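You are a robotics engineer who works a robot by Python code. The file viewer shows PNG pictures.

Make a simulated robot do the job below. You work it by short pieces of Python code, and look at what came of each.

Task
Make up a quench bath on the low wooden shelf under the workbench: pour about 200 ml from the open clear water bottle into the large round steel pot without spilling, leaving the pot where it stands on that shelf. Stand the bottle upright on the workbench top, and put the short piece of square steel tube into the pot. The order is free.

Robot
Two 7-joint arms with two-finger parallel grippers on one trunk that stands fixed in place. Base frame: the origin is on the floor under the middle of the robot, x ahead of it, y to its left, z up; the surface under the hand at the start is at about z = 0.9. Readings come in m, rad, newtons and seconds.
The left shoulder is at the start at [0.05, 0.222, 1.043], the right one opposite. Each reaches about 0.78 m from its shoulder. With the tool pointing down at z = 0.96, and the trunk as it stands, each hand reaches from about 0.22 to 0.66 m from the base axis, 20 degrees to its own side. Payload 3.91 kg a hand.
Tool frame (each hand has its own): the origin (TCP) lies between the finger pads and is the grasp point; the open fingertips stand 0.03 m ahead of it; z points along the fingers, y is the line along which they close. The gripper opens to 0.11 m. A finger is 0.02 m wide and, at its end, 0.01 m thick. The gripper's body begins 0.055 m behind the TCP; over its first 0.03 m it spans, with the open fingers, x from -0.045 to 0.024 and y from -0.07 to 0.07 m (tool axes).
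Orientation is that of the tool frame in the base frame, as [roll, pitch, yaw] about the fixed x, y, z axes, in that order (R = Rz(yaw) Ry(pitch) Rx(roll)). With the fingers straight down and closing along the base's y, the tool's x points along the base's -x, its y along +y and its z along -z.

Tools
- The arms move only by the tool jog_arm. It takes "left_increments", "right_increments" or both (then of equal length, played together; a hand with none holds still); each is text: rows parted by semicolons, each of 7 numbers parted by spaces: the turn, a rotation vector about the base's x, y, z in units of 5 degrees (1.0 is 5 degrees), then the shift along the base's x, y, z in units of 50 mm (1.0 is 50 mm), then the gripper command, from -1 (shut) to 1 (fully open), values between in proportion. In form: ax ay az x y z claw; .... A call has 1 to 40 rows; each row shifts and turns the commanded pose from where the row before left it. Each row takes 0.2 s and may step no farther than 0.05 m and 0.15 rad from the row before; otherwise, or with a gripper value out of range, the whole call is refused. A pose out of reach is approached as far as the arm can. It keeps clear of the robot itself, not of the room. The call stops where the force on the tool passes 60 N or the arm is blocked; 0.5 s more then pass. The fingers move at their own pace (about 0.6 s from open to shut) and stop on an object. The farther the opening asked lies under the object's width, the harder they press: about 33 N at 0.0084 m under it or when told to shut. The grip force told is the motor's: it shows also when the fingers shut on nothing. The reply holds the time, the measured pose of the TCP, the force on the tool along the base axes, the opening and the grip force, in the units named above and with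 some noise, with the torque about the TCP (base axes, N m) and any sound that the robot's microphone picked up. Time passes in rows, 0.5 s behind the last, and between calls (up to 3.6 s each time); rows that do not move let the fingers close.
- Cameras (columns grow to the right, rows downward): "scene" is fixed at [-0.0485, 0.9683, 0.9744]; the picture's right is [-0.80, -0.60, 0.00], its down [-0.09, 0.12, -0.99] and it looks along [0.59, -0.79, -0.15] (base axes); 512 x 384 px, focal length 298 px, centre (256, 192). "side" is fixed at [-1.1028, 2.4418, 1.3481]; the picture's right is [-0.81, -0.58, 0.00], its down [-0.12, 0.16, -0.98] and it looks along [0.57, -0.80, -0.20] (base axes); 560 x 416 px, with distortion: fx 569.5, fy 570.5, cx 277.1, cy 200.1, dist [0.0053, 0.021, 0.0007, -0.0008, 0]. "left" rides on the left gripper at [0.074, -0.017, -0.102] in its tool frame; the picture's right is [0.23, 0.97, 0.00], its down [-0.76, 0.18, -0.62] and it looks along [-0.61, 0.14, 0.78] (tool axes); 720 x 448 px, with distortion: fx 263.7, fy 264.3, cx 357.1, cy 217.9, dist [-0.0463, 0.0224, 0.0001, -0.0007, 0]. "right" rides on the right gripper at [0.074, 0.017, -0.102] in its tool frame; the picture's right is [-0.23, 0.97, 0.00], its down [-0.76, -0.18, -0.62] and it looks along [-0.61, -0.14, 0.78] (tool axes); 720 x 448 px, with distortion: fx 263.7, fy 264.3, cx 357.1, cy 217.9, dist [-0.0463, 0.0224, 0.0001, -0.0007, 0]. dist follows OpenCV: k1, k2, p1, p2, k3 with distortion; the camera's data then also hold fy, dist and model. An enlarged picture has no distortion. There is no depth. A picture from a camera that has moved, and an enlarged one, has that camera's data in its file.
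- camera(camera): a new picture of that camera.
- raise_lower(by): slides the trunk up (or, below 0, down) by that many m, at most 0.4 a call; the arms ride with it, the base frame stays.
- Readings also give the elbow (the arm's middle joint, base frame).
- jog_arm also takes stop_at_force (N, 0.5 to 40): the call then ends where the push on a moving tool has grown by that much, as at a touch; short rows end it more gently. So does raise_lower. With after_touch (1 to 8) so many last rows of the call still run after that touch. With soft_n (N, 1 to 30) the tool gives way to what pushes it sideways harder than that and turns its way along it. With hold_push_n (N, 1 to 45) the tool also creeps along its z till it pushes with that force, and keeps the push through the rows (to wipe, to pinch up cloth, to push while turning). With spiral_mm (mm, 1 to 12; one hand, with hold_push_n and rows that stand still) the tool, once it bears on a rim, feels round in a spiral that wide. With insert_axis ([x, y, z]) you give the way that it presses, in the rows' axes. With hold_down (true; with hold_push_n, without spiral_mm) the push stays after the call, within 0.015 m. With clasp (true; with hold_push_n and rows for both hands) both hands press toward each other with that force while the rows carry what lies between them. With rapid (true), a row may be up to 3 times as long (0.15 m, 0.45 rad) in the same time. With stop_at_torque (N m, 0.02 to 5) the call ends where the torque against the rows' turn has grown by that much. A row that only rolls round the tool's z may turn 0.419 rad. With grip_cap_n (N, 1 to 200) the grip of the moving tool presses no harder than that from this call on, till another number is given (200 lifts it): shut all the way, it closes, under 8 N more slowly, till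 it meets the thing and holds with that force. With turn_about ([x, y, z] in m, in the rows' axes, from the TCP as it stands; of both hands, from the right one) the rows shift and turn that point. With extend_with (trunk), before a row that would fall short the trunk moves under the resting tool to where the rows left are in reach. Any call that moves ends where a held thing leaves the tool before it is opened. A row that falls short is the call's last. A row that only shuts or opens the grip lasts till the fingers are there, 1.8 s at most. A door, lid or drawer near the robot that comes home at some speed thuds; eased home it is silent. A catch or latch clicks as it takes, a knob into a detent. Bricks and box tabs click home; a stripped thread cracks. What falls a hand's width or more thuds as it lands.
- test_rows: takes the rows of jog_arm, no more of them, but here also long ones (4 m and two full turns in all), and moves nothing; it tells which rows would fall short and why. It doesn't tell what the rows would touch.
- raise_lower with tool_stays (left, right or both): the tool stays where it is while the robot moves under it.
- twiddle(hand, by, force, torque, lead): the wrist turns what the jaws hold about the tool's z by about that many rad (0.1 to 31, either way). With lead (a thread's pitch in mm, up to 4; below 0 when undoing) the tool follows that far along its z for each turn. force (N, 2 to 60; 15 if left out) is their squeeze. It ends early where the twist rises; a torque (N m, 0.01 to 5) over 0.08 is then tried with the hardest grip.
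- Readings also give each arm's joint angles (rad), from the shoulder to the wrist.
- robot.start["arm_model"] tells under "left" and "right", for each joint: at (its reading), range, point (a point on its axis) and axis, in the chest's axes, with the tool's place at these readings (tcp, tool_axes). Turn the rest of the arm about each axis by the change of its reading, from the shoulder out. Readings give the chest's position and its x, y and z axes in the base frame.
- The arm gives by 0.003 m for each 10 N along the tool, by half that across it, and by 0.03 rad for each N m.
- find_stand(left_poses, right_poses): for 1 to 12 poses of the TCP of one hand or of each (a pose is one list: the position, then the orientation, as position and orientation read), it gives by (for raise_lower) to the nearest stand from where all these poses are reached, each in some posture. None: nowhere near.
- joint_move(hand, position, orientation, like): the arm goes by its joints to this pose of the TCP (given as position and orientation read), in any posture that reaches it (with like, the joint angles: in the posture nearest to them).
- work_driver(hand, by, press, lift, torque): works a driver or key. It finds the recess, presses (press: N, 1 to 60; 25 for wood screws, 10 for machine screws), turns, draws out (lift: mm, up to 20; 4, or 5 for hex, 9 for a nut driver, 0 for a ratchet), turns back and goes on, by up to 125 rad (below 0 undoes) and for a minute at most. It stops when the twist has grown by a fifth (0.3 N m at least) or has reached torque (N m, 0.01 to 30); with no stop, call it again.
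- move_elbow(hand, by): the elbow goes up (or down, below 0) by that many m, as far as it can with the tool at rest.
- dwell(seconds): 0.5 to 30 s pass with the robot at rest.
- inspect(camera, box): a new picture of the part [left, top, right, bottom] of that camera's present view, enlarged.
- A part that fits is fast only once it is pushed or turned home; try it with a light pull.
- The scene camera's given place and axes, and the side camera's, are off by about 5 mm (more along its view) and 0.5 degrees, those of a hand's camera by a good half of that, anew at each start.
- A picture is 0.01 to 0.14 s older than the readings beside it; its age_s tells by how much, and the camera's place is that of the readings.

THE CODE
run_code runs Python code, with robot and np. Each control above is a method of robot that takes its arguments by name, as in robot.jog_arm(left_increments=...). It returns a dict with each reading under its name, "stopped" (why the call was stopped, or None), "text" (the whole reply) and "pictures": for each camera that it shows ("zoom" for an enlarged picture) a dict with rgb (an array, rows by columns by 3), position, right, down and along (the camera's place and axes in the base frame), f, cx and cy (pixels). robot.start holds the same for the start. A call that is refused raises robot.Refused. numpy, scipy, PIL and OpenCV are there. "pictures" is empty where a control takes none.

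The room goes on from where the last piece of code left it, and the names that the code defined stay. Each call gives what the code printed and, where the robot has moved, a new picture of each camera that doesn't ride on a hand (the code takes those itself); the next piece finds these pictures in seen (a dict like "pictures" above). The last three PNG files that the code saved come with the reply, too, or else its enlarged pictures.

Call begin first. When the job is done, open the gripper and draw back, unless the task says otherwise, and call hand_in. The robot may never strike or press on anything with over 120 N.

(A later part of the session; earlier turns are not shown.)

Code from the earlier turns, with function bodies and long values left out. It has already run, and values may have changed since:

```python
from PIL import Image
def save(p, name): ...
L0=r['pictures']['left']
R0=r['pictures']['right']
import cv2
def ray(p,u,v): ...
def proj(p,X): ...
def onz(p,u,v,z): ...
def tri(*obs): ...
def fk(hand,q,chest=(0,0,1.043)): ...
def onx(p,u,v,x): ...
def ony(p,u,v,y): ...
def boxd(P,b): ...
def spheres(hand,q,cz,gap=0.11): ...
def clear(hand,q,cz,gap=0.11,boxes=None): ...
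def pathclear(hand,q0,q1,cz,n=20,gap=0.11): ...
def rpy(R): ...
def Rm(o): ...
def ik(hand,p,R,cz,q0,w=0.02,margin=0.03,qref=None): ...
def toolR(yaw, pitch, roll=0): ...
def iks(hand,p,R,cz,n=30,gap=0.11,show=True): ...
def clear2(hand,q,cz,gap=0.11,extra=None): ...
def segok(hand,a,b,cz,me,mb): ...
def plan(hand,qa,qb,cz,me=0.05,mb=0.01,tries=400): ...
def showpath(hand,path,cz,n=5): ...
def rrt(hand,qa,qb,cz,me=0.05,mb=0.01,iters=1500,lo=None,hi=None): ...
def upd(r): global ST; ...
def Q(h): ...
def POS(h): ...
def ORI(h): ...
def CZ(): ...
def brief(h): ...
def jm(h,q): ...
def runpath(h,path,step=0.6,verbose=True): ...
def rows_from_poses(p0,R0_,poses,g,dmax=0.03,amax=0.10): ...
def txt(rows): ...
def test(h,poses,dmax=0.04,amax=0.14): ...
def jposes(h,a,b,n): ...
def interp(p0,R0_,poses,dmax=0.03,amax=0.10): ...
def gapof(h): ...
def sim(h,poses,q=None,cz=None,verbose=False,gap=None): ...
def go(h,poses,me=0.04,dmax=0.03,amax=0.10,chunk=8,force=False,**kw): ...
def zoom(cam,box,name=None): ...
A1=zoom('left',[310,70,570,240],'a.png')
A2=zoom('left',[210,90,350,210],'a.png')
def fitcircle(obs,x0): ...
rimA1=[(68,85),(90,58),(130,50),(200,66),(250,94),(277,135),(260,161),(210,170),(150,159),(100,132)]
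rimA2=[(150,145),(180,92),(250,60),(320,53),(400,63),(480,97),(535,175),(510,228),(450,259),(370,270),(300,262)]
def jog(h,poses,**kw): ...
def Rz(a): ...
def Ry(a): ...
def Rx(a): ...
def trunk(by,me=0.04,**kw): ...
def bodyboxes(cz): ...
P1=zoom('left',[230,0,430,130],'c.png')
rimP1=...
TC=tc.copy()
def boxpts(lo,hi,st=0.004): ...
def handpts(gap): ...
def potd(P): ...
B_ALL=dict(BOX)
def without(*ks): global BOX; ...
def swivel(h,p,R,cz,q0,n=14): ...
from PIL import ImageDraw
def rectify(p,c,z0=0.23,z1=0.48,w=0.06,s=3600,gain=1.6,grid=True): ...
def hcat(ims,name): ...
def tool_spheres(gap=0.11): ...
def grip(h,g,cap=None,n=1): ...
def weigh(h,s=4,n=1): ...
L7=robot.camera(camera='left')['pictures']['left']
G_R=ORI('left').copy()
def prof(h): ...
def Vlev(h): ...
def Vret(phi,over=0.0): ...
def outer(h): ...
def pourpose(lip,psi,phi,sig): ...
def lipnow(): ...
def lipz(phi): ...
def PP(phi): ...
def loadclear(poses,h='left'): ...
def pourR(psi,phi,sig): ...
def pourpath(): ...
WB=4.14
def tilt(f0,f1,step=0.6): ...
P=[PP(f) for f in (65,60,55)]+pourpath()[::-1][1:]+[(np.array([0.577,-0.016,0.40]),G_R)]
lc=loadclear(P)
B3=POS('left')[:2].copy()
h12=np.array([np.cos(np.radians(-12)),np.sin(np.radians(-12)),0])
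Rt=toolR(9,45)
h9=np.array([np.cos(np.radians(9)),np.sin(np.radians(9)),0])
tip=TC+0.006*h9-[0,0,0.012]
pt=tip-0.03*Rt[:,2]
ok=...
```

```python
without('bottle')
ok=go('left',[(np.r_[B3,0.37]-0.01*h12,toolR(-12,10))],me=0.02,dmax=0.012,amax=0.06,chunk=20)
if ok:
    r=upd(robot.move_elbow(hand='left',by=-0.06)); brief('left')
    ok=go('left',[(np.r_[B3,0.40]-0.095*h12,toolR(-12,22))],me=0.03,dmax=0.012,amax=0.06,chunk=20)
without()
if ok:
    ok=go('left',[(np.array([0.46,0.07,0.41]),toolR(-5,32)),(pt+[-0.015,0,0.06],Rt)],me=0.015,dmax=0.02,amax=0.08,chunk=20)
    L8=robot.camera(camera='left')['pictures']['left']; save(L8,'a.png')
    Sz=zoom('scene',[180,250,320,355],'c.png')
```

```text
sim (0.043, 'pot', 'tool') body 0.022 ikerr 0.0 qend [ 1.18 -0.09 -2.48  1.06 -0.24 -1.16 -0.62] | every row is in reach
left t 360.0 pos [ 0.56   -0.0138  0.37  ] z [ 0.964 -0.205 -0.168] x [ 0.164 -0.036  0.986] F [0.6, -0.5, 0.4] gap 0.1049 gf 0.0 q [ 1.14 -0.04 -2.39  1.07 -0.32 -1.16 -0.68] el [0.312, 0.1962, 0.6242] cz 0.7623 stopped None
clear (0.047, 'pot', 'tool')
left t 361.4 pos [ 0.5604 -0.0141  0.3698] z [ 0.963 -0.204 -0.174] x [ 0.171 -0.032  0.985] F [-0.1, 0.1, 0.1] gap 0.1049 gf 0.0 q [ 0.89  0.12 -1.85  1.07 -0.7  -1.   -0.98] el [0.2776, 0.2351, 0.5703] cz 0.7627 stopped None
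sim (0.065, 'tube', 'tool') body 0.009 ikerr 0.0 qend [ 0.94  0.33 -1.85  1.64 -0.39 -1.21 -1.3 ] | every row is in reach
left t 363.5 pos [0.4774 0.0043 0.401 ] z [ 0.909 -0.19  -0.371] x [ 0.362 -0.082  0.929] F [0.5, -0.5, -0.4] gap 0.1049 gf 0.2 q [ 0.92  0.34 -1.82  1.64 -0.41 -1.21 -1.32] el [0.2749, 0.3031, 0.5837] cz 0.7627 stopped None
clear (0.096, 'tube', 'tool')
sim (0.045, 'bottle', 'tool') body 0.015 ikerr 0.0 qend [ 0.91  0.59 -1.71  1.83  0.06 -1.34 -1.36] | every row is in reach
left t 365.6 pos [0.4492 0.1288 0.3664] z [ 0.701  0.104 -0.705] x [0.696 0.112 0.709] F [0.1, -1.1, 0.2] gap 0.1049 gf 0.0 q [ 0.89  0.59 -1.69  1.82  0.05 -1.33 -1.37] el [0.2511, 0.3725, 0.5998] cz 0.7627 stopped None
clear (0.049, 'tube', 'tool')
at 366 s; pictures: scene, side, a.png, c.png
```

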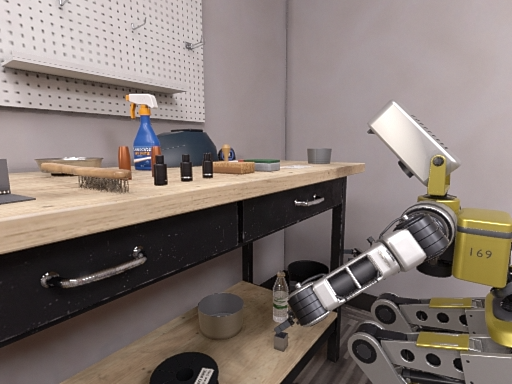

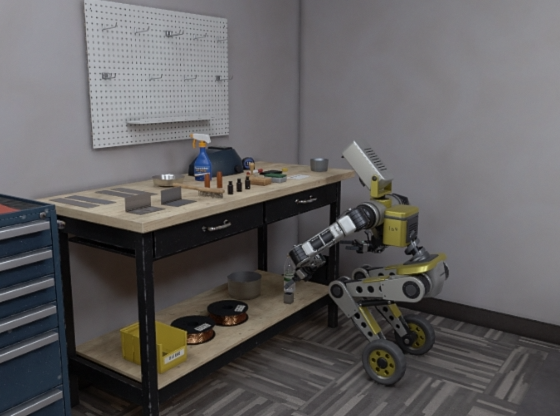

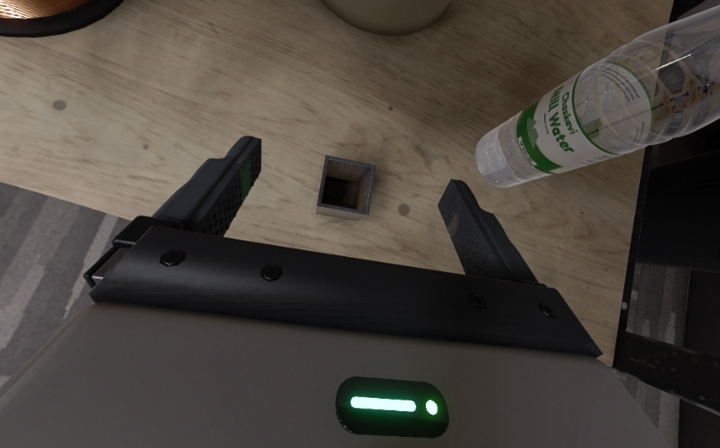

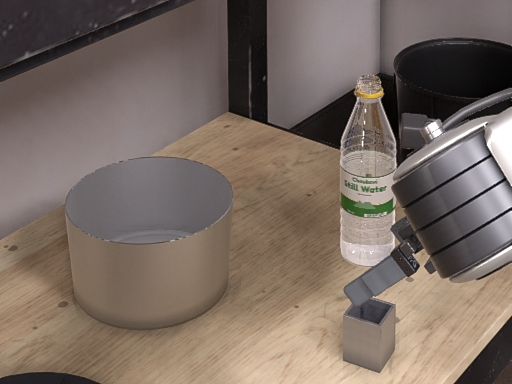

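```python
cs=[onz(L8,u,v,0.2976) for u,v in [(326,155),(376,165),(367.5,214),(317,205)]]; print(np.array(cs),np.mean(cs,0),TC)
without('tube')
ok=go('left',[(pt+[-0.004,0,0.02],Rt)],me=0.015,dmax=0.012,g=0.45)
if ok:
    ok=go('left',[(pt,Rt)],me=0.012,dmax=0.005,stop_at_force=4)
    L9=robot.camera(camera='left')['pictures']['left']; save(L9,'a.png')
    Sz=zoom('scene',[250,310,314,358],'c.png')
```

```text
[[0.4942 0.1569 0.2976]
 [0.5008 0.1184 0.2976]
 [0.4623 0.113  0.2976]
 [0.4561 0.1507 0.2976]] [0.4784 0.1347 0.2976] [0.4776 0.1323 0.2976]
sim (0.05, 'shelf', 'tool') body 0.021 ikerr 0.0 qend [ 0.85  0.54 -1.71  1.66  0.01 -1.23 -1.34] | every row is in reach
left t 366.8 pos [0.4583 0.1297 0.3271] z [ 0.7    0.111 -0.705] x [0.697 0.109 0.709] F [0.2, -0.8, 0.3] gap 0.081 gf 0.0 q [ 0.84  0.54 -1.71  1.66  0.   -1.23 -1.34] el [0.2464, 0.3556, 0.5848] cz 0.7627 stopped None
clear (0.05, 'shelf', 'tool')
sim (0.03, 'shelf', 'tool') body 0.015 ikerr 0.0 qend [ 0.82  0.51 -1.72  1.58 -0.02 -1.18 -1.32] | every row is in reach
left t 368.3 pos [0.4616 0.1284 0.3064] z [ 0.696  0.11  -0.71 ] x [0.701 0.111 0.705] F [0.5, -1.4, -0.5] gap 0.0795 gf 0.1 q [ 0.82  0.5  -1.72  1.57 -0.01 -1.18 -1.33] el [0.2464, 0.3459, 0.5773] cz 0.7627 stopped None
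clear (0.029, 'shelf', 'tool')
at 368 s; pictures: scene, side, a.png, c.png
```

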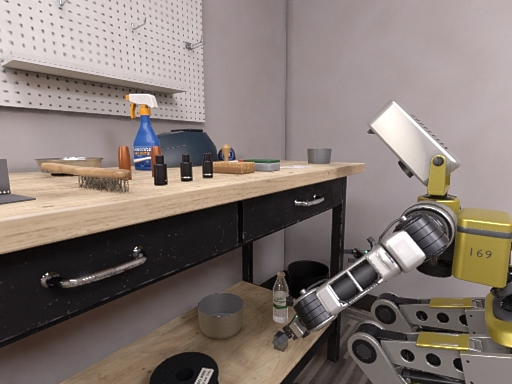

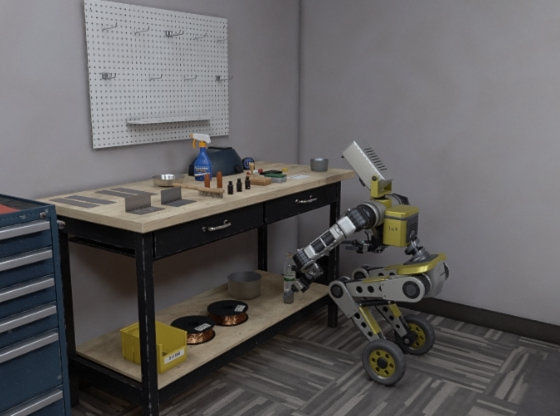

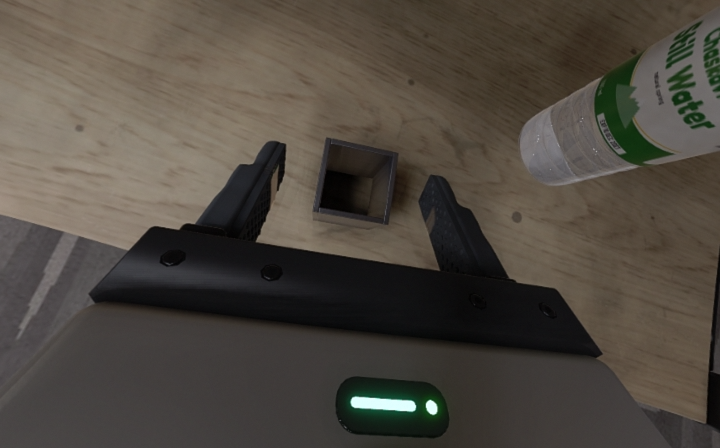

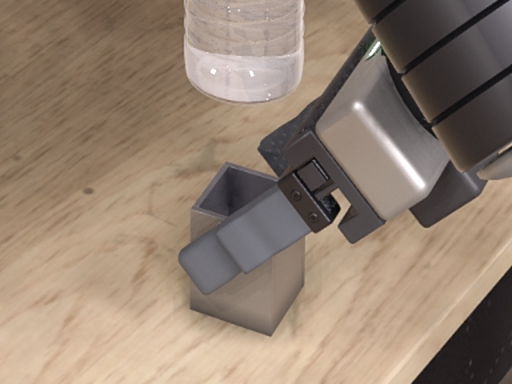

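```python
cs=np.array([onz(L9,u,v,0.2976) for u,v in [(326.5,138),(398.5,153),(388.5,224),(312.5,211)]]); print(cs,cs.mean(0))
r=jog('left',[(POS('left')+[0,0.0025,0],ORI('left'))])
grip('left',-1,cap=30); grip('left',-1,n=3)
T_p=POS('left').copy(); T_R=ORI('left').copy()
if 0.035<gapof('left')<0.043:
    ok=go('left',[(POS('left')+[0,0,0.03],ORI('left'))],me=0.015,dmax=0.008); weigh('left',4)
L10=robot.camera(camera='left')['pictures']['left']; save(L10,'a.png')
Sz=zoom('scene',[250,305,314,353],'c.png')
```

```text
[[0.4923 0.1544 0.2976]
 [0.4989 0.1161 0.2976]
 [0.4608 0.1099 0.2976]
 [0.4543 0.1486 0.2976]] [0.4766 0.1323 0.2976]
left t 369.9 pos [0.4637 0.1321 0.3057] z [ 0.694  0.115 -0.711] x [0.701 0.115 0.703] F [0.3, -1.0, -0.4] gap 0.0396 gf 32.5 q [ 0.82  0.51 -1.71  1.58 -0.01 -1.18 -1.32] el [0.2431, 0.3478, 0.5748] cz 0.7627 stopped None
left t 370.6 pos [0.4637 0.1321 0.3057] z [ 0.694  0.115 -0.711] x [0.701 0.115 0.703] F [0.2, -1.3, -0.4] gap 0.0396 gf 33.3 q [ 0.82  0.51 -1.71  1.58 -0.01 -1.18 -1.32] el [0.2431, 0.3478, 0.5748] cz 0.7627 stopped None
sim (0.059, 'shelf', 'tool') body 0.031 ikerr 0.0 qend [ 0.86  0.55 -1.69  1.68  0.04 -1.24 -1.36] | every row is in reach
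left t 371.8 pos [0.4603 0.1313 0.3351] z [ 0.694  0.114 -0.711] x [0.701 0.116 0.703] F [-0.8, -0.2, -2.3] gap 0.0396 gf 32.9 q [ 0.86  0.55 -1.69  1.69  0.03 -1.24 -1.36] el [0.2478, 0.3627, 0.5879] cz 0.7627 stopped None
clear (0.06, 'shelf', 'tool')
mean force [[0.03, -0.01, -1.64]]
at 376 s; pictures: scene, side, a.png, c.png
```

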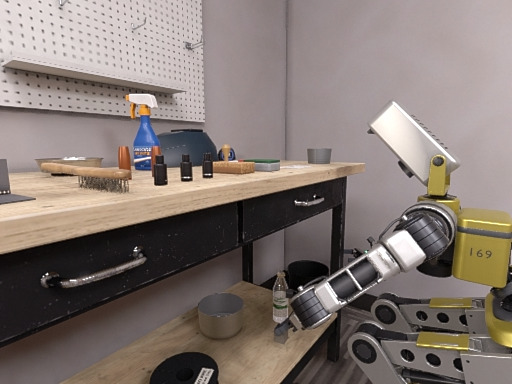

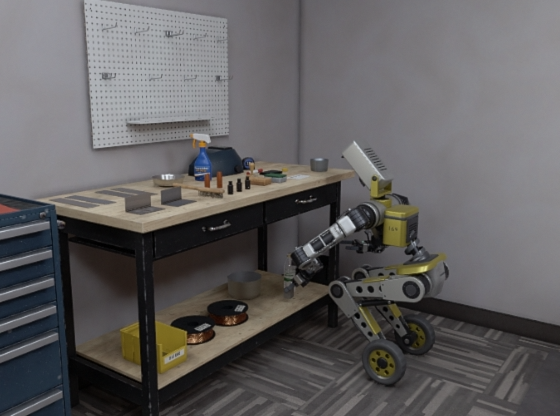

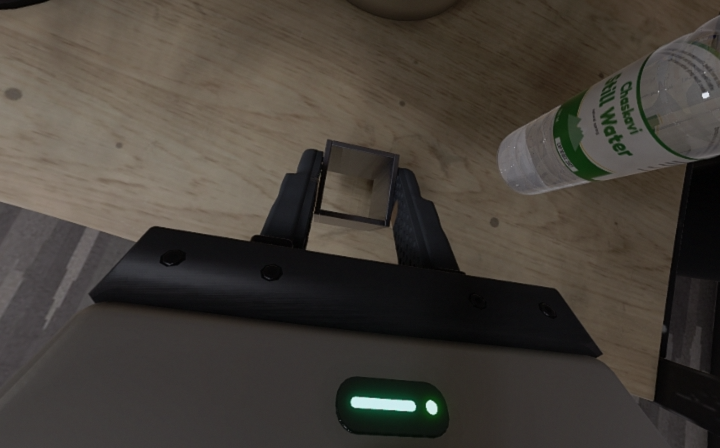

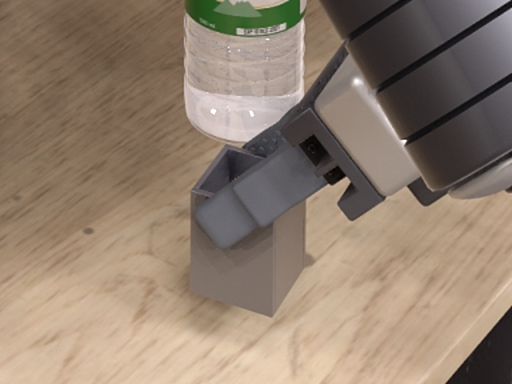

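```python
Rp=Rz(-4-9.3)@T_R
TP=(boxpts([-0.02,-0.02,-0.05],[0.02,0.02,0],0.005)@Rz(9).T+np.array([0.4775,0.1335,0.2976])-T_p)@T_R
without('tube','pot')
ok=go('left',[(np.array([0.47,0.16,0.40]),Rp)],me=0.03,dmax=0.015)
r=upd(robot.move_elbow(hand='left',by=-0.04)); brief('left')
P=[(np.array([0.55,0.183,0.43]),Rp),(np.array([0.61,0.181,0.43]),Rp)]
print(min(potd(TP@R.T+p).min() for p,R in interp(POS('left'),ORI('left'),P,0.005)))
ok=ok and go('left',P,me=0.04,dmax=0.015,chunk=6)
L11=robot.camera(camera='left')['pictures']['left']; save(L11,'a.png')
```

```text
sim (0.08, 'shelf', 'tool') body 0.041 ikerr 0.0 qend [ 1.01  0.79 -1.71  1.92  0.15 -1.07 -1.59] | every row is in reach
left t 377.3 pos [0.4708 0.162  0.4008] z [ 0.696 -0.051 -0.716] x [ 0.714 -0.049  0.698] F [0.2, 0.7, -0.8] gap 0.0396 gf 33.1 q [ 1.03  0.79 -1.72  1.91  0.16 -1.06 -1.58] el [0.2395, 0.4175, 0.6433] cz 0.7623 stopped None
clear (0.105, 'apron', 'upper')
left t 378.4 pos [0.4708 0.1622 0.4012] z [ 0.697 -0.049 -0.716] x [ 0.714 -0.048  0.698] F [0.0, -0.1, -1.6] gap 0.0396 gf 33.3 q [ 0.78  0.79 -1.42  1.91  0.14 -1.09 -1.79] el [0.2084, 0.4201, 0.6068] cz 0.7622 stopped None
0.022904583812735347
sim (0.075, 'apron', 'fore') body 0.086 ikerr 0.0 qend [ 1.01  0.62 -1.38  1.42  0.47 -0.85 -2.1 ] | every row is in reach
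left t 381.3 pos [0.6108 0.1791 0.4296] z [ 0.709 -0.05  -0.703] x [ 0.701 -0.053  0.711] F [-0.1, -0.5, -2.0] gap 0.0396 gf 33.3 q [ 1.01  0.61 -1.38  1.41  0.46 -0.85 -2.09] el [0.27, 0.3791, 0.6279] cz 0.7622 stopped None
clear (0.077, 'apron', 'fore')
at 381 s; pictures: scene, side, a.png
```

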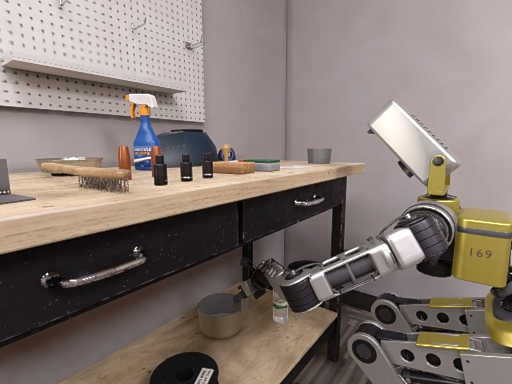

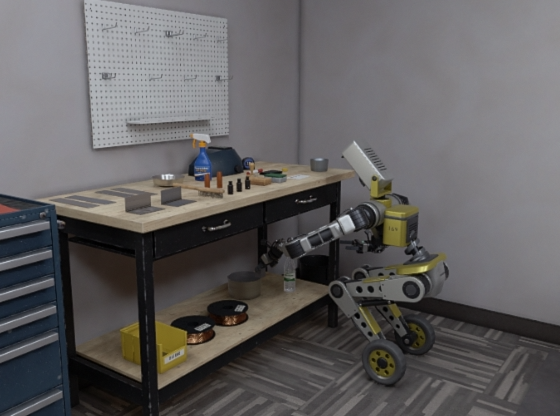

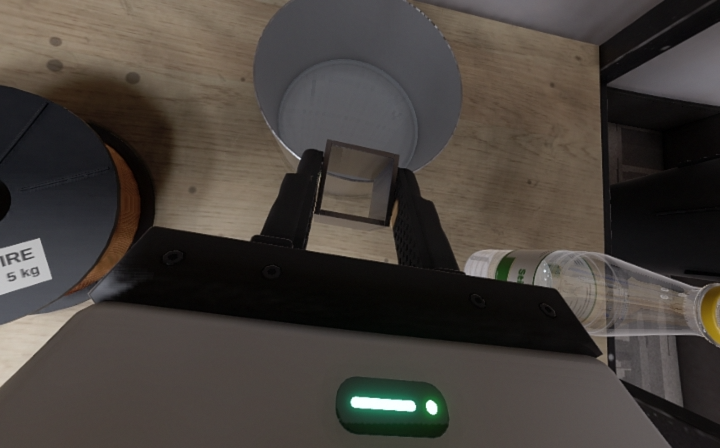

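```python
PZ=zoom('left',[200,0,520,200],'a.png')
rim11=[(253,72),(258,40),(272,18),(291,0),(410,2),(440,30),(457,62),(462,95),(455,127),(440,153),(420,170),(299,158),(275,135),(260,105)]
rim7=[(0,6),(100,27),(170,47),(208,66),(195,79),(150,86),(80,86),(0,82)]
for obs in ([(L11,rim11),(P1,rimP1)],[(L11,rim11),(L7,rim7)],[(L11,rim11),(P1,rimP1),(A1,rimA1),(A2,rimA2),(L7,rim7)]):
    print(fitcircle(obs,[0.735,0.17,0.35,0.09]))
```

```text
(array([0.7408, 0.171 , 0.3452, 0.0922]), np.float64(0.0012982745330844675))
(array([0.74  , 0.1725, 0.3461, 0.0902]), np.float64(0.008335593712217634))
(array([0.7397, 0.1713, 0.3465, 0.0908]), np.float64(0.010648071888571753))
at 381 s; pictures: a.png
```

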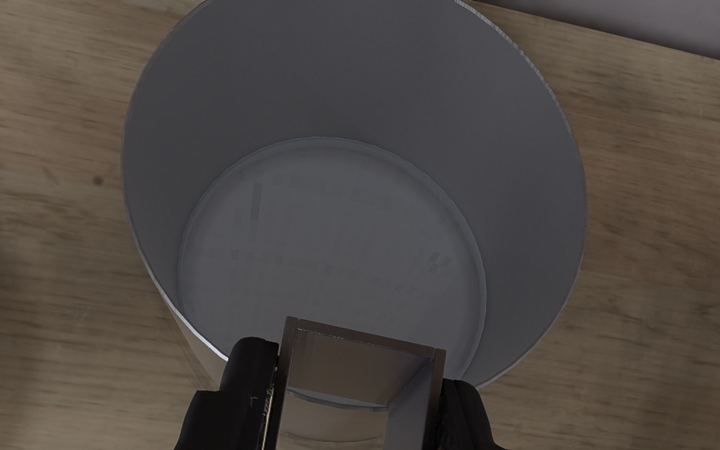

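```python
POT=np.array([0.740,0.1712]); PR=0.0915; RIM=0.347
SHL=np.array([0.0506,0.2222,0.760]); HP=handpts(0.05)
R=Rp; W=HP@R.T; cands=[]
for x in np.arange(0.68,0.71,0.001):
    for z in np.arange(0.32,0.36,0.001):
        p=np.array([x,POT[1]+(POT[0]-x)*0.07,z]); w=np.linalg.norm(p-0.19*R[:,2]-SHL)
        if w>0.5835: continue
        d=potd(W+p).min()
        if d>0.005: cands.append((z,p,d,w)); break
z,pf,d,w=min(cands,key=lambda c:c[0]); print(pf,d,w,'tube bottom',(TP@R.T+pf)[:,2].min())
P=[(np.r_[pf[:2],0.43],Rp),(np.r_[pf[:2],0.375],Rp)]
print(min(potd(np.vstack([TP,HP])@R_.T+p).min() for p,R_ in interp(POS('left'),ORI('left'),P,0.005)))
print(sim('left',P+[(pf,Rp)]),test('left',P+[(pf,Rp)])['text'])
ok=go('left',P[:1],me=0.035,dmax=0.015)
ok=ok and go('left',P[1:],me=0.035,dmax=0.008,stop_at_force=4)
L12=robot.camera(camera='left')['pictures']['left']; save(L12,'a.png')
Sz=zoom('scene',[185,260,285,335],'b.png'); Rz2=zoom('right',[235,80,365,170],'c.png')
```

```text
[0.692  0.1746 0.342 ] 0.005031253406698451 0.5828250911199807 tube bottom 0.2839
0.024685465337280887
((0.053, 'apron', 'fore'), 0.041, 0.0002, array([ 1.0258,  0.0927, -1.3603,  0.3297,  0.8562, -0.362 , -2.6472])) every row is in reach
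sim (0.053, 'apron', 'fore') body 0.066 ikerr 0.0 qend [ 1.12  0.36 -1.38  0.88  0.7  -0.67 -2.38] | every row is in reach
left t 382.8 pos [0.6921 0.1764 0.4299] z [ 0.698 -0.047 -0.714] x [ 0.713 -0.052  0.7  ] F [0.6, 0.7, -2.8] gap 0.0396 gf 32.8 q [ 1.13  0.35 -1.39  0.87  0.71 -0.67 -2.38] el [0.3088, 0.3072, 0.6436] cz 0.7622 stopped None
clear (0.051, 'apron', 'fore')
sim (0.06, 'apron', 'upper') body 0.055 ikerr 0.0 qend [ 1.06  0.24 -1.4   0.63  0.72 -0.5  -2.43] | every row is in reach
left t 385.5 pos [0.6905 0.1736 0.3751] z [ 0.702 -0.047 -0.711] x [ 0.709 -0.046  0.703] F [-1.0, 0.2, -1.4] gap 0.0396 gf 33.2 q [ 1.06  0.24 -1.4   0.64  0.71 -0.51 -2.42] el [0.3071, 0.2739, 0.6219] cz 0.7622 stopped None
clear (0.069, 'apron', 'upper')
at 385 s; pictures: scene, side, a.png, b.png, c.png
```

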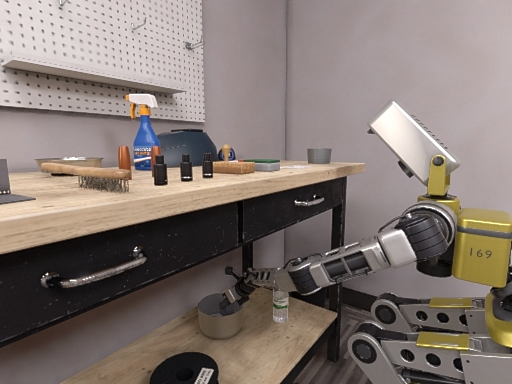

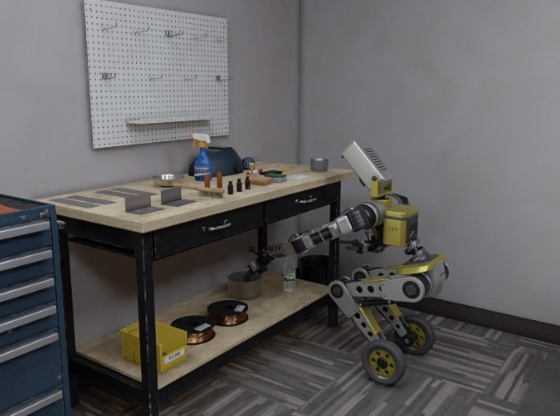

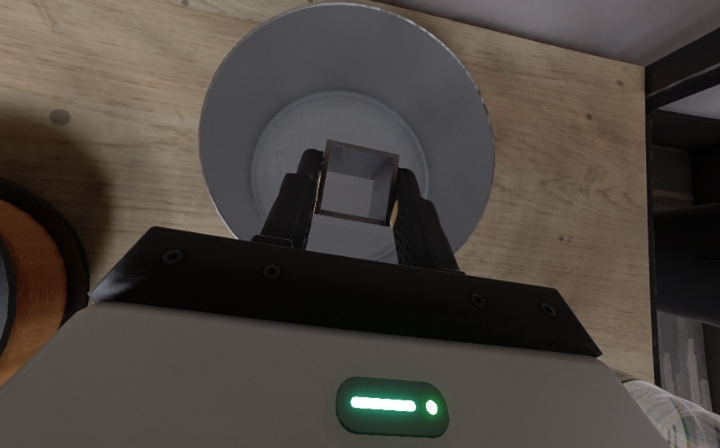

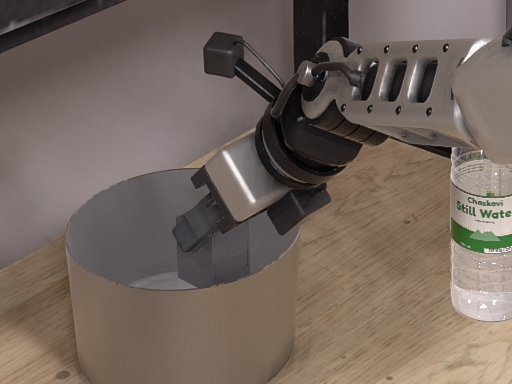

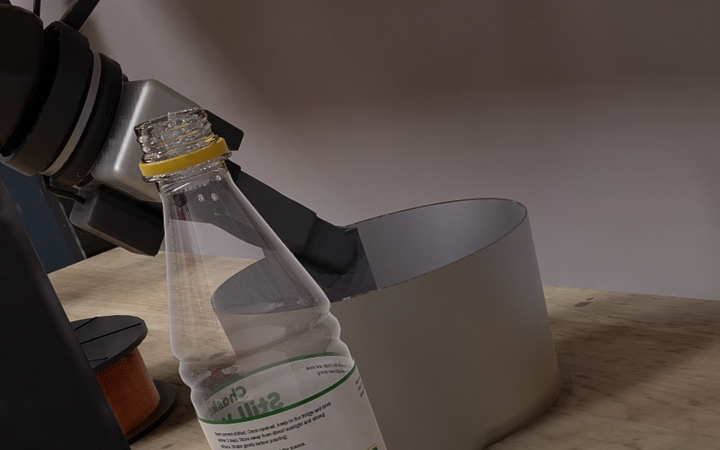

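```python
ok=go('left',[(pf,Rp)],me=0.035,dmax=0.003,chunk=20,stop_at_force=2.5)
w=weigh('left',3)
print('clear',potd(handpts(0.04)@ORI('left').T+POS('left')).min(),'tube bottom',(TP@ORI('left').T+POS('left'))[:,2].min())
L12=robot.camera(camera='left')['pictures']['left']; save(L12,'a.png')
Sz=zoom('scene',[190,275,270,335],'b.png'); Rz2=zoom('right',[245,100,355,170],'c.png')
```

```text
sim (0.065, 'shelf', 'tool') body 0.041 ikerr 0.0002 qend [ 1.03  0.09 -1.37  0.33  0.86 -0.36 -2.64] | every row is in reach
left t 388.4 pos [0.6909 0.1744 0.3411] z [ 0.702 -0.047 -0.711] x [ 0.709 -0.046  0.703] F [-0.2, -0.5, -1.7] gap 0.0396 gf 33.2 q [ 1.03  0.08 -1.37  0.3   0.89 -0.35 -2.68] el [0.3072, 0.2254, 0.6114] cz 0.7622 stopped None
clear (0.065, 'shelf', 'tool')
mean force [[0.07, 0.0, -1.88]]
clear 0.005869166395490907 tube bottom 0.28327014120701915
at 391 s; pictures: scene, side, a.png, b.png, c.png
```

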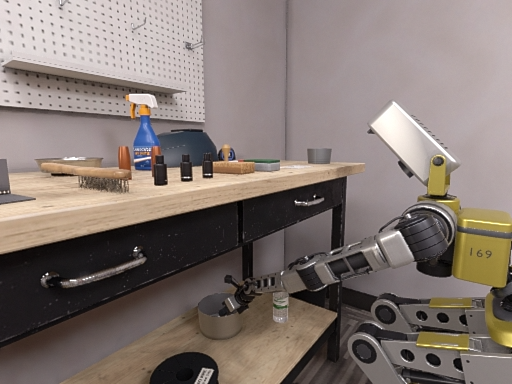

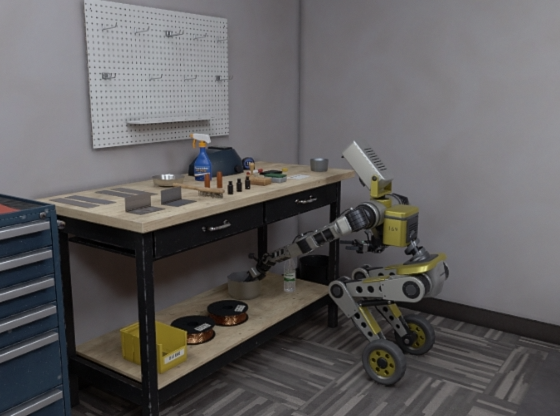

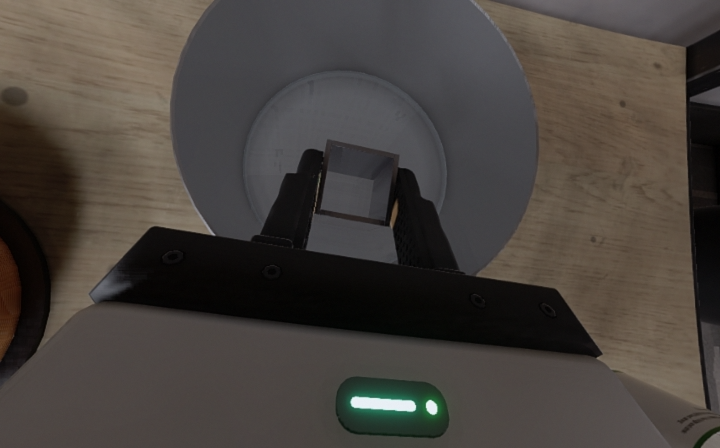

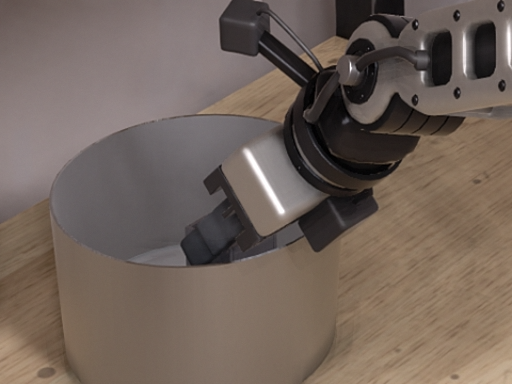

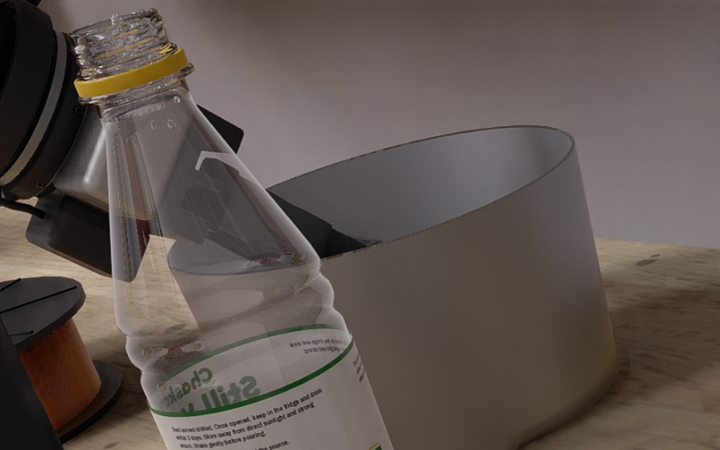

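```python
r=grip('left',0.047/0.055-1,n=4); print([l for l in r['text'].split('\n') if not l.startswith(('left_','right_','chest'))])
w=weigh('left',2)
L13=robot.camera(camera='left')['pictures']['left']; save(L13,'a.png')
if w[2]>-0.6:
    ok=go('left',[(POS('left')+[-0.004,0,0.03],Rp),(POS('left')+[-0.025,0,0.085],Rp)],me=0.035,dmax=0.01,chunk=20)
    L14=robot.camera(camera='left')['pictures']['left']; save(zoom('left',[200,20,520,240]),'b.png')
    Sz=zoom('scene',[180,250,320,355],'c.png')
```

```text
left t 392.5 pos [0.691  0.1746 0.3414] z [ 0.702 -0.047 -0.711] x [ 0.709 -0.046  0.703] F [0.6, 0.3, -0.1] gap 0.0463 gf 0.0 q [ 1.03  0.08 -1.36  0.3   0.9  -0.35 -2.68] el [0.3089, 0.2272, 0.615] cz 0.7622 stopped None
['t: 392.5', "left joints allow a turn about the tool's z of: [0.349, -6.109]", 'trunk travel left (down, up): [-0.004, 0.479]', 'stops so far: 1, the hardest at 65 N']
mean force [[0.08, 0.07, 0.05]]
sim (0.065, 'apron', 'fore') body 0.051 ikerr 0.0001 qend [ 1.07  0.44 -1.35  1.07  0.59 -0.74 -2.28] | every row is in reach
left t 396.9 pos [0.6674 0.1762 0.4263] z [ 0.702 -0.049 -0.71 ] x [ 0.708 -0.05   0.704] F [0.1, 0.5, 0.0] gap 0.0463 gf 0.2 q [ 1.11  0.45 -1.43  1.06  0.63 -0.72 -2.24] el [0.3006, 0.3322, 0.6399] cz 0.7605 stopped None
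clear (0.06, 'apron', 'fore')
at 397 s; pictures: scene, side, a.png, b.png, c.png
```

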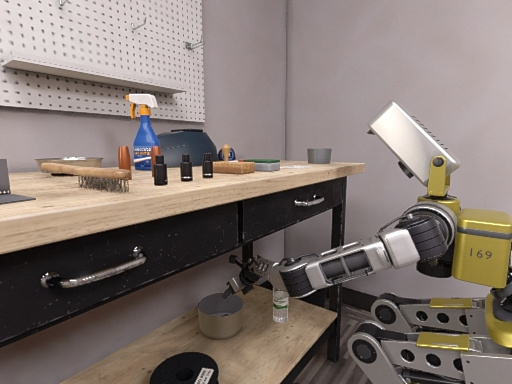

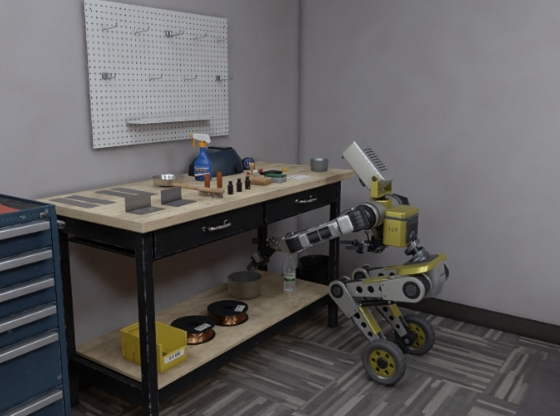

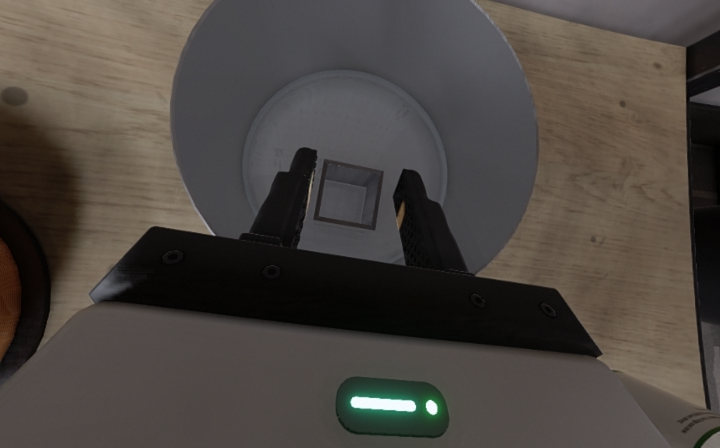

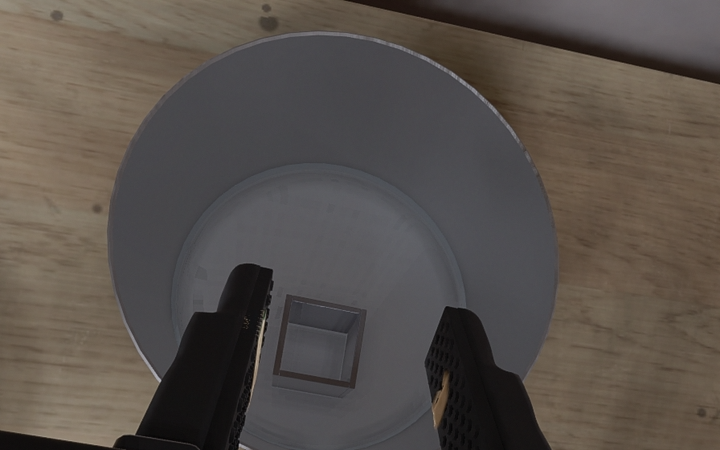

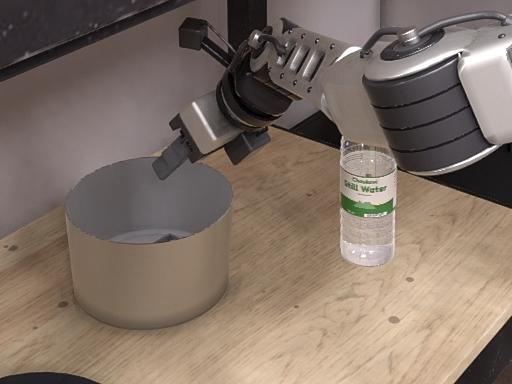

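```python
B_ALL.pop('tube'); B_ALL['pot']=([0.648,0.08,0.25],[0.832,0.263,0.349]); without()
ok=go('left',[(np.array([0.56,0.17,0.42]),toolR(-6,35)),(np.array([0.47,0.10,0.41]),toolR(-15,22))],me=0.035,dmax=0.02,amax=0.08,g=1.0)
def topview(p,z=0.9,x0=0.3,x1=0.85,y0=-0.35,y1=0.85,s=1000):
    H=int((x1-x0)*s);W=int((y1-y0)*s); uu,vv=np.meshgrid(np.arange(W),np.arange(H))
    X=np.stack([x1-vv/s,y1-uu/s,np.full(uu.shape,z)],-1)
    uv=proj(p,X.reshape(-1,3)).reshape(H,W,2).astype(np.float32)
    im=Image.fromarray(cv2.remap(np.asarray(p['rgb']),uv[...,0],uv[...,1],cv2.INTER_CUBIC)); D=ImageDraw.Draw(im)
    for y in np.arange(-0.3,y1,0.1): D.line([((y1-y)*s,0),((y1-y)*s,H)],fill=(0,255,255)); D.text(((y1-y)*s+2,2),'%.1f'%y,fill=(255,255,0))
    for x in np.arange(0.4,x1,0.1): D.line([(0,(x1-x)*s),(W,(x1-x)*s)],fill=(0,255,255)); D.text((2,(x1-x)*s+2),'%.1f'%x,fill=(255,255,0))
    return im
topview(L0).save('a.png'); topview(R0).save('b.png')
```

```text
sim (0.049, 'pot', 'tool') body 0.01 ikerr 0.0 qend [ 0.57  0.7  -1.37  1.86 -0.54 -0.89 -1.59] | every row is in reach
left t 400.1 pos [0.4706 0.1006 0.4121] z [ 0.897 -0.243 -0.369] x [ 0.357 -0.094  0.929] F [-0.1, 1.0, -0.3] gap 0.1099 gf 0.2 q [ 0.58  0.7  -1.39  1.86 -0.55 -0.9  -1.58] el [0.1836, 0.3983, 0.5609] cz 0.7605 stopped None
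clear (0.055, 'bottle', 'tool')
at 400 s; pictures: scene, side, a.png, b.png
```

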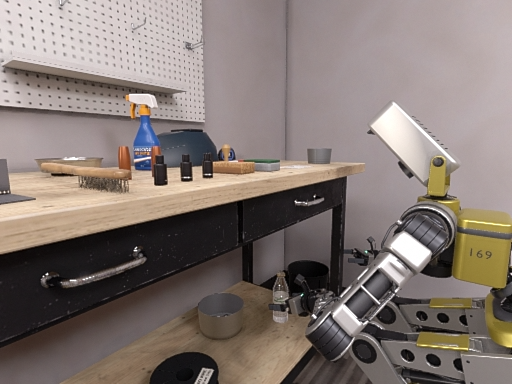

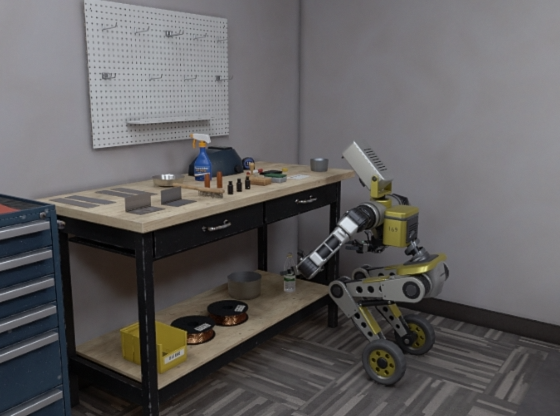

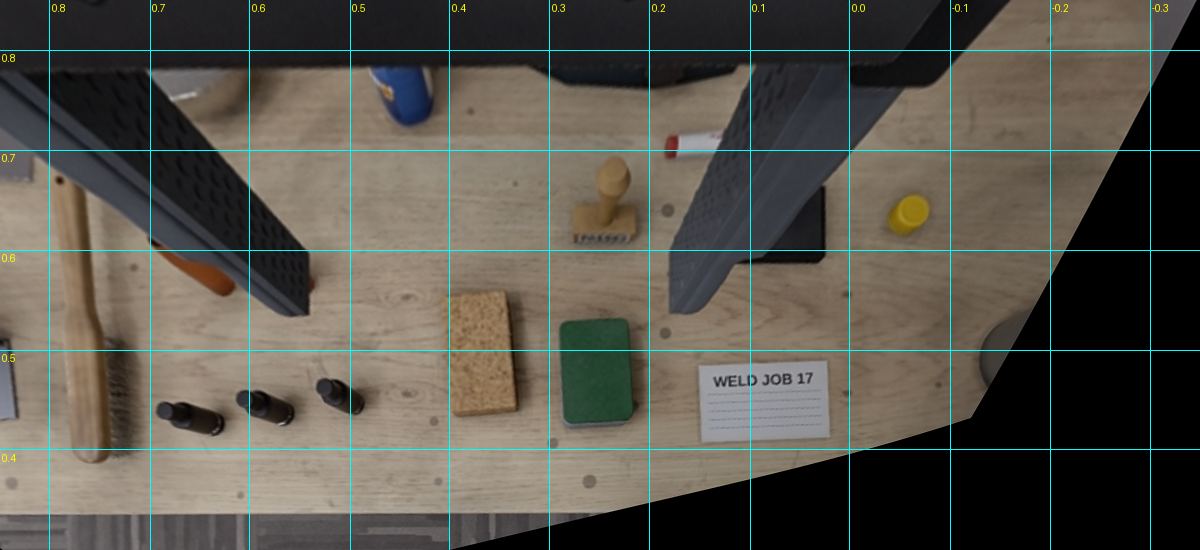

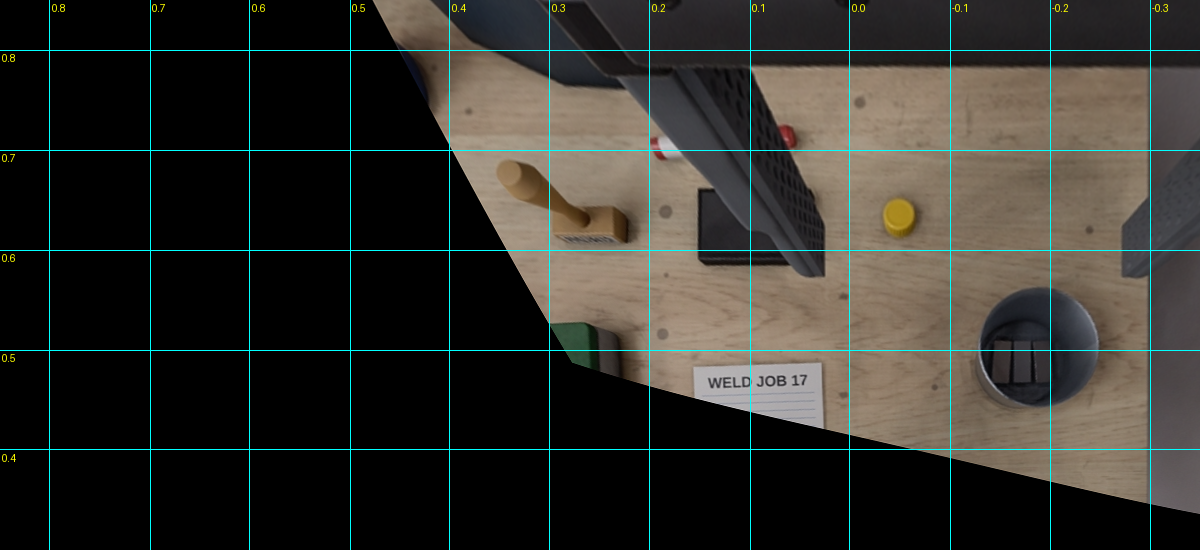

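```python
YB=-22; hd=np.array([np.cos(np.radians(YB)),np.sin(np.radians(YB)),0]); Rg=toolR(YB,15); pg=np.r_[B3,0.353]
ok=go('left',[(pg-0.115*hd+[0,0,0.04],Rg),(pg-0.09*hd+[0,0,0.01],Rg)],me=0.02,dmax=0.02)
L15=robot.camera(camera='left')['pictures']['left']; save(L15,'a.png')
Bz=zoom('right',[195,85,410,225])
hcat([rectify(L15,B3,gain=1.5,z0=0.2,s=3000),rectify(Bz,B3,gain=2,z0=0.2,s=3000)],'b.png')
ok=go('right',[(np.array([0.33,-0.42,0.44]),toolR(30,12)),(np.array([0.24,-0.42,0.40]),toolR(15,35))],me=0.05)
```

```text
sim (0.039, 'bottle', 'tool') body -0.027 ikerr 0.0 qend [ 0.55  0.42 -1.42  1.48 -0.9  -0.74 -1.35] | left hand would fall short: row 2, 3 (row 2: the arm would meet the robot's body; short by 0.028 m and 0.052 rad; no clear posture reaches the last pose from here; it does with the tool turned by [-0.122, -0.157, -0.175] rad about the base axes; with extend_with the robot looks for a place from whic
NOT RUN
sim (0.079, 'leg', 'tool') body 0.124 ikerr 0.0 qend [-0.42  1.76 -1.07  2.01 -1.53 -0.87 -0.33] | every row is in reach
right t 403.2 pos [ 0.2381 -0.4207  0.3993] z [ 0.794  0.209 -0.571] x [0.553 0.142 0.821] F [0.4, -0.5, -1.1] gap 0.1099 gf 0.1 q [-0.37  1.74 -1.12  2.   -1.54 -0.86 -0.33] el [0.0693, -0.5214, 0.7895] cz 0.7638 stopped None
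clear (0.111, 'wall', 'upper')
at 403 s; pictures: scene, side, a.png, b.png
```

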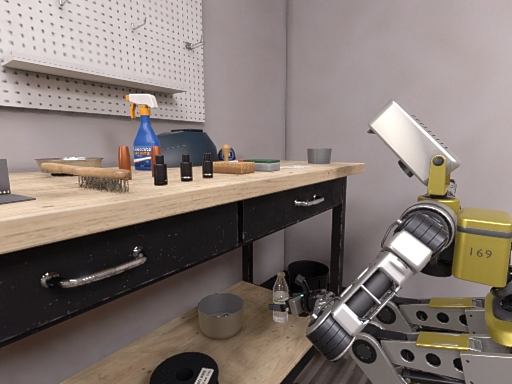

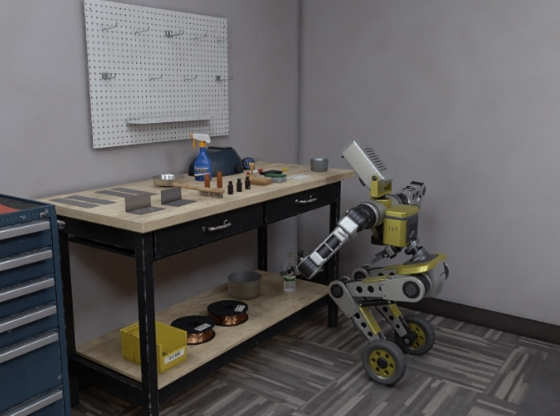

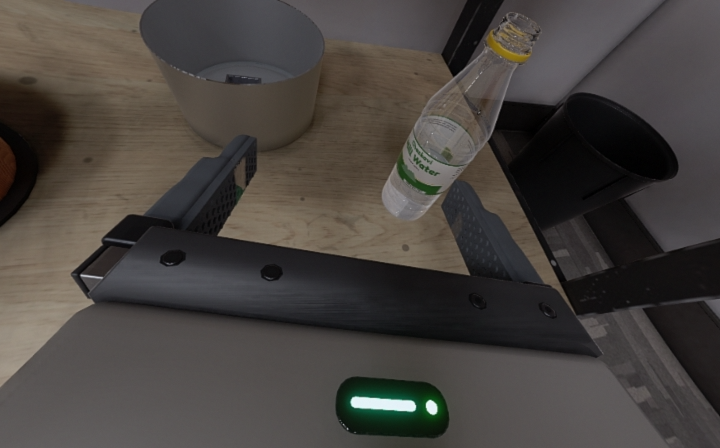

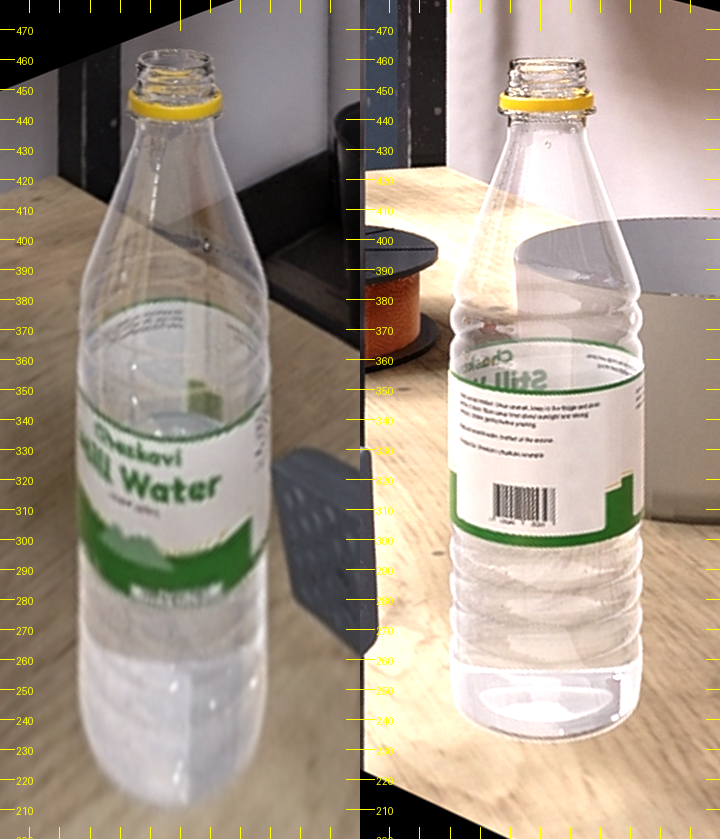

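```python
r=upd(robot.move_elbow(hand='left',by=0.035)); brief('left')
B4=B3+np.array([0.002,0.0005])
Rg=toolR(YB,21); pg=np.r_[B4,0.357]-0.002*hd
ok=go('left',[(pg-0.10*hd+[0,0,0.04],Rg),(pg-0.08*hd+[0,0,0.01],Rg)],me=0.02,dmax=0.02)
if ok:
    without('bottle')
    ok=go('left',[(pg,Rg)],me=0.025,dmax=0.015,stop_at_force=4)
L16=robot.camera(camera='left')['pictures']['left']; save(L16,'a.png')
Sz=zoom('scene',[230,260,330,335],'c.png')
```

```text
left t 404.2 pos [0.4707 0.1006 0.4123] z [ 0.898 -0.242 -0.368] x [ 0.356 -0.094  0.93 ] F [0.7, -0.1, 0.2] gap 0.1099 gf 0.0 q [ 0.82  0.71 -1.69  1.86 -0.53 -0.99 -1.37] el [0.2257, 0.4012, 0.5989] cz 0.7619 stopped None
sim (0.033, 'bottle', 'tool') body 0.011 ikerr 0.0 qend [ 0.8   0.42 -1.7   1.51 -0.61 -0.85 -1.32] | every row is in reach
left t 406.0 pos [0.4976 0.0132 0.3673] z [ 0.861 -0.353 -0.365] x [ 0.339 -0.137  0.931] F [-0.1, 0.1, 0.4] gap 0.1099 gf 0.1 q [ 0.79  0.42 -1.68  1.51 -0.6  -0.84 -1.35] el [0.2466, 0.325, 0.5603] cz 0.7619 stopped None
clear (0.034, 'bottle', 'tool')
sim (0.046, 'pot', 'tool') body 0.028 ikerr 0.0 qend [ 0.85  0.21 -1.64  1.11 -0.6  -0.63 -1.26] | every row is in reach
left t 409.6 pos [ 0.5706 -0.0144  0.3572] z [ 0.865 -0.347 -0.362] x [ 0.333 -0.142  0.932] F [-0.4, -1.0, 0.0] gap 0.1099 gf 0.1 q [ 0.86  0.21 -1.65  1.11 -0.59 -0.64 -1.27] el [0.2723, 0.2646, 0.5669] cz 0.763 stopped None
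clear (0.045, 'pot', 'tool')
at 410 s; pictures: scene, side, a.png, c.png
```

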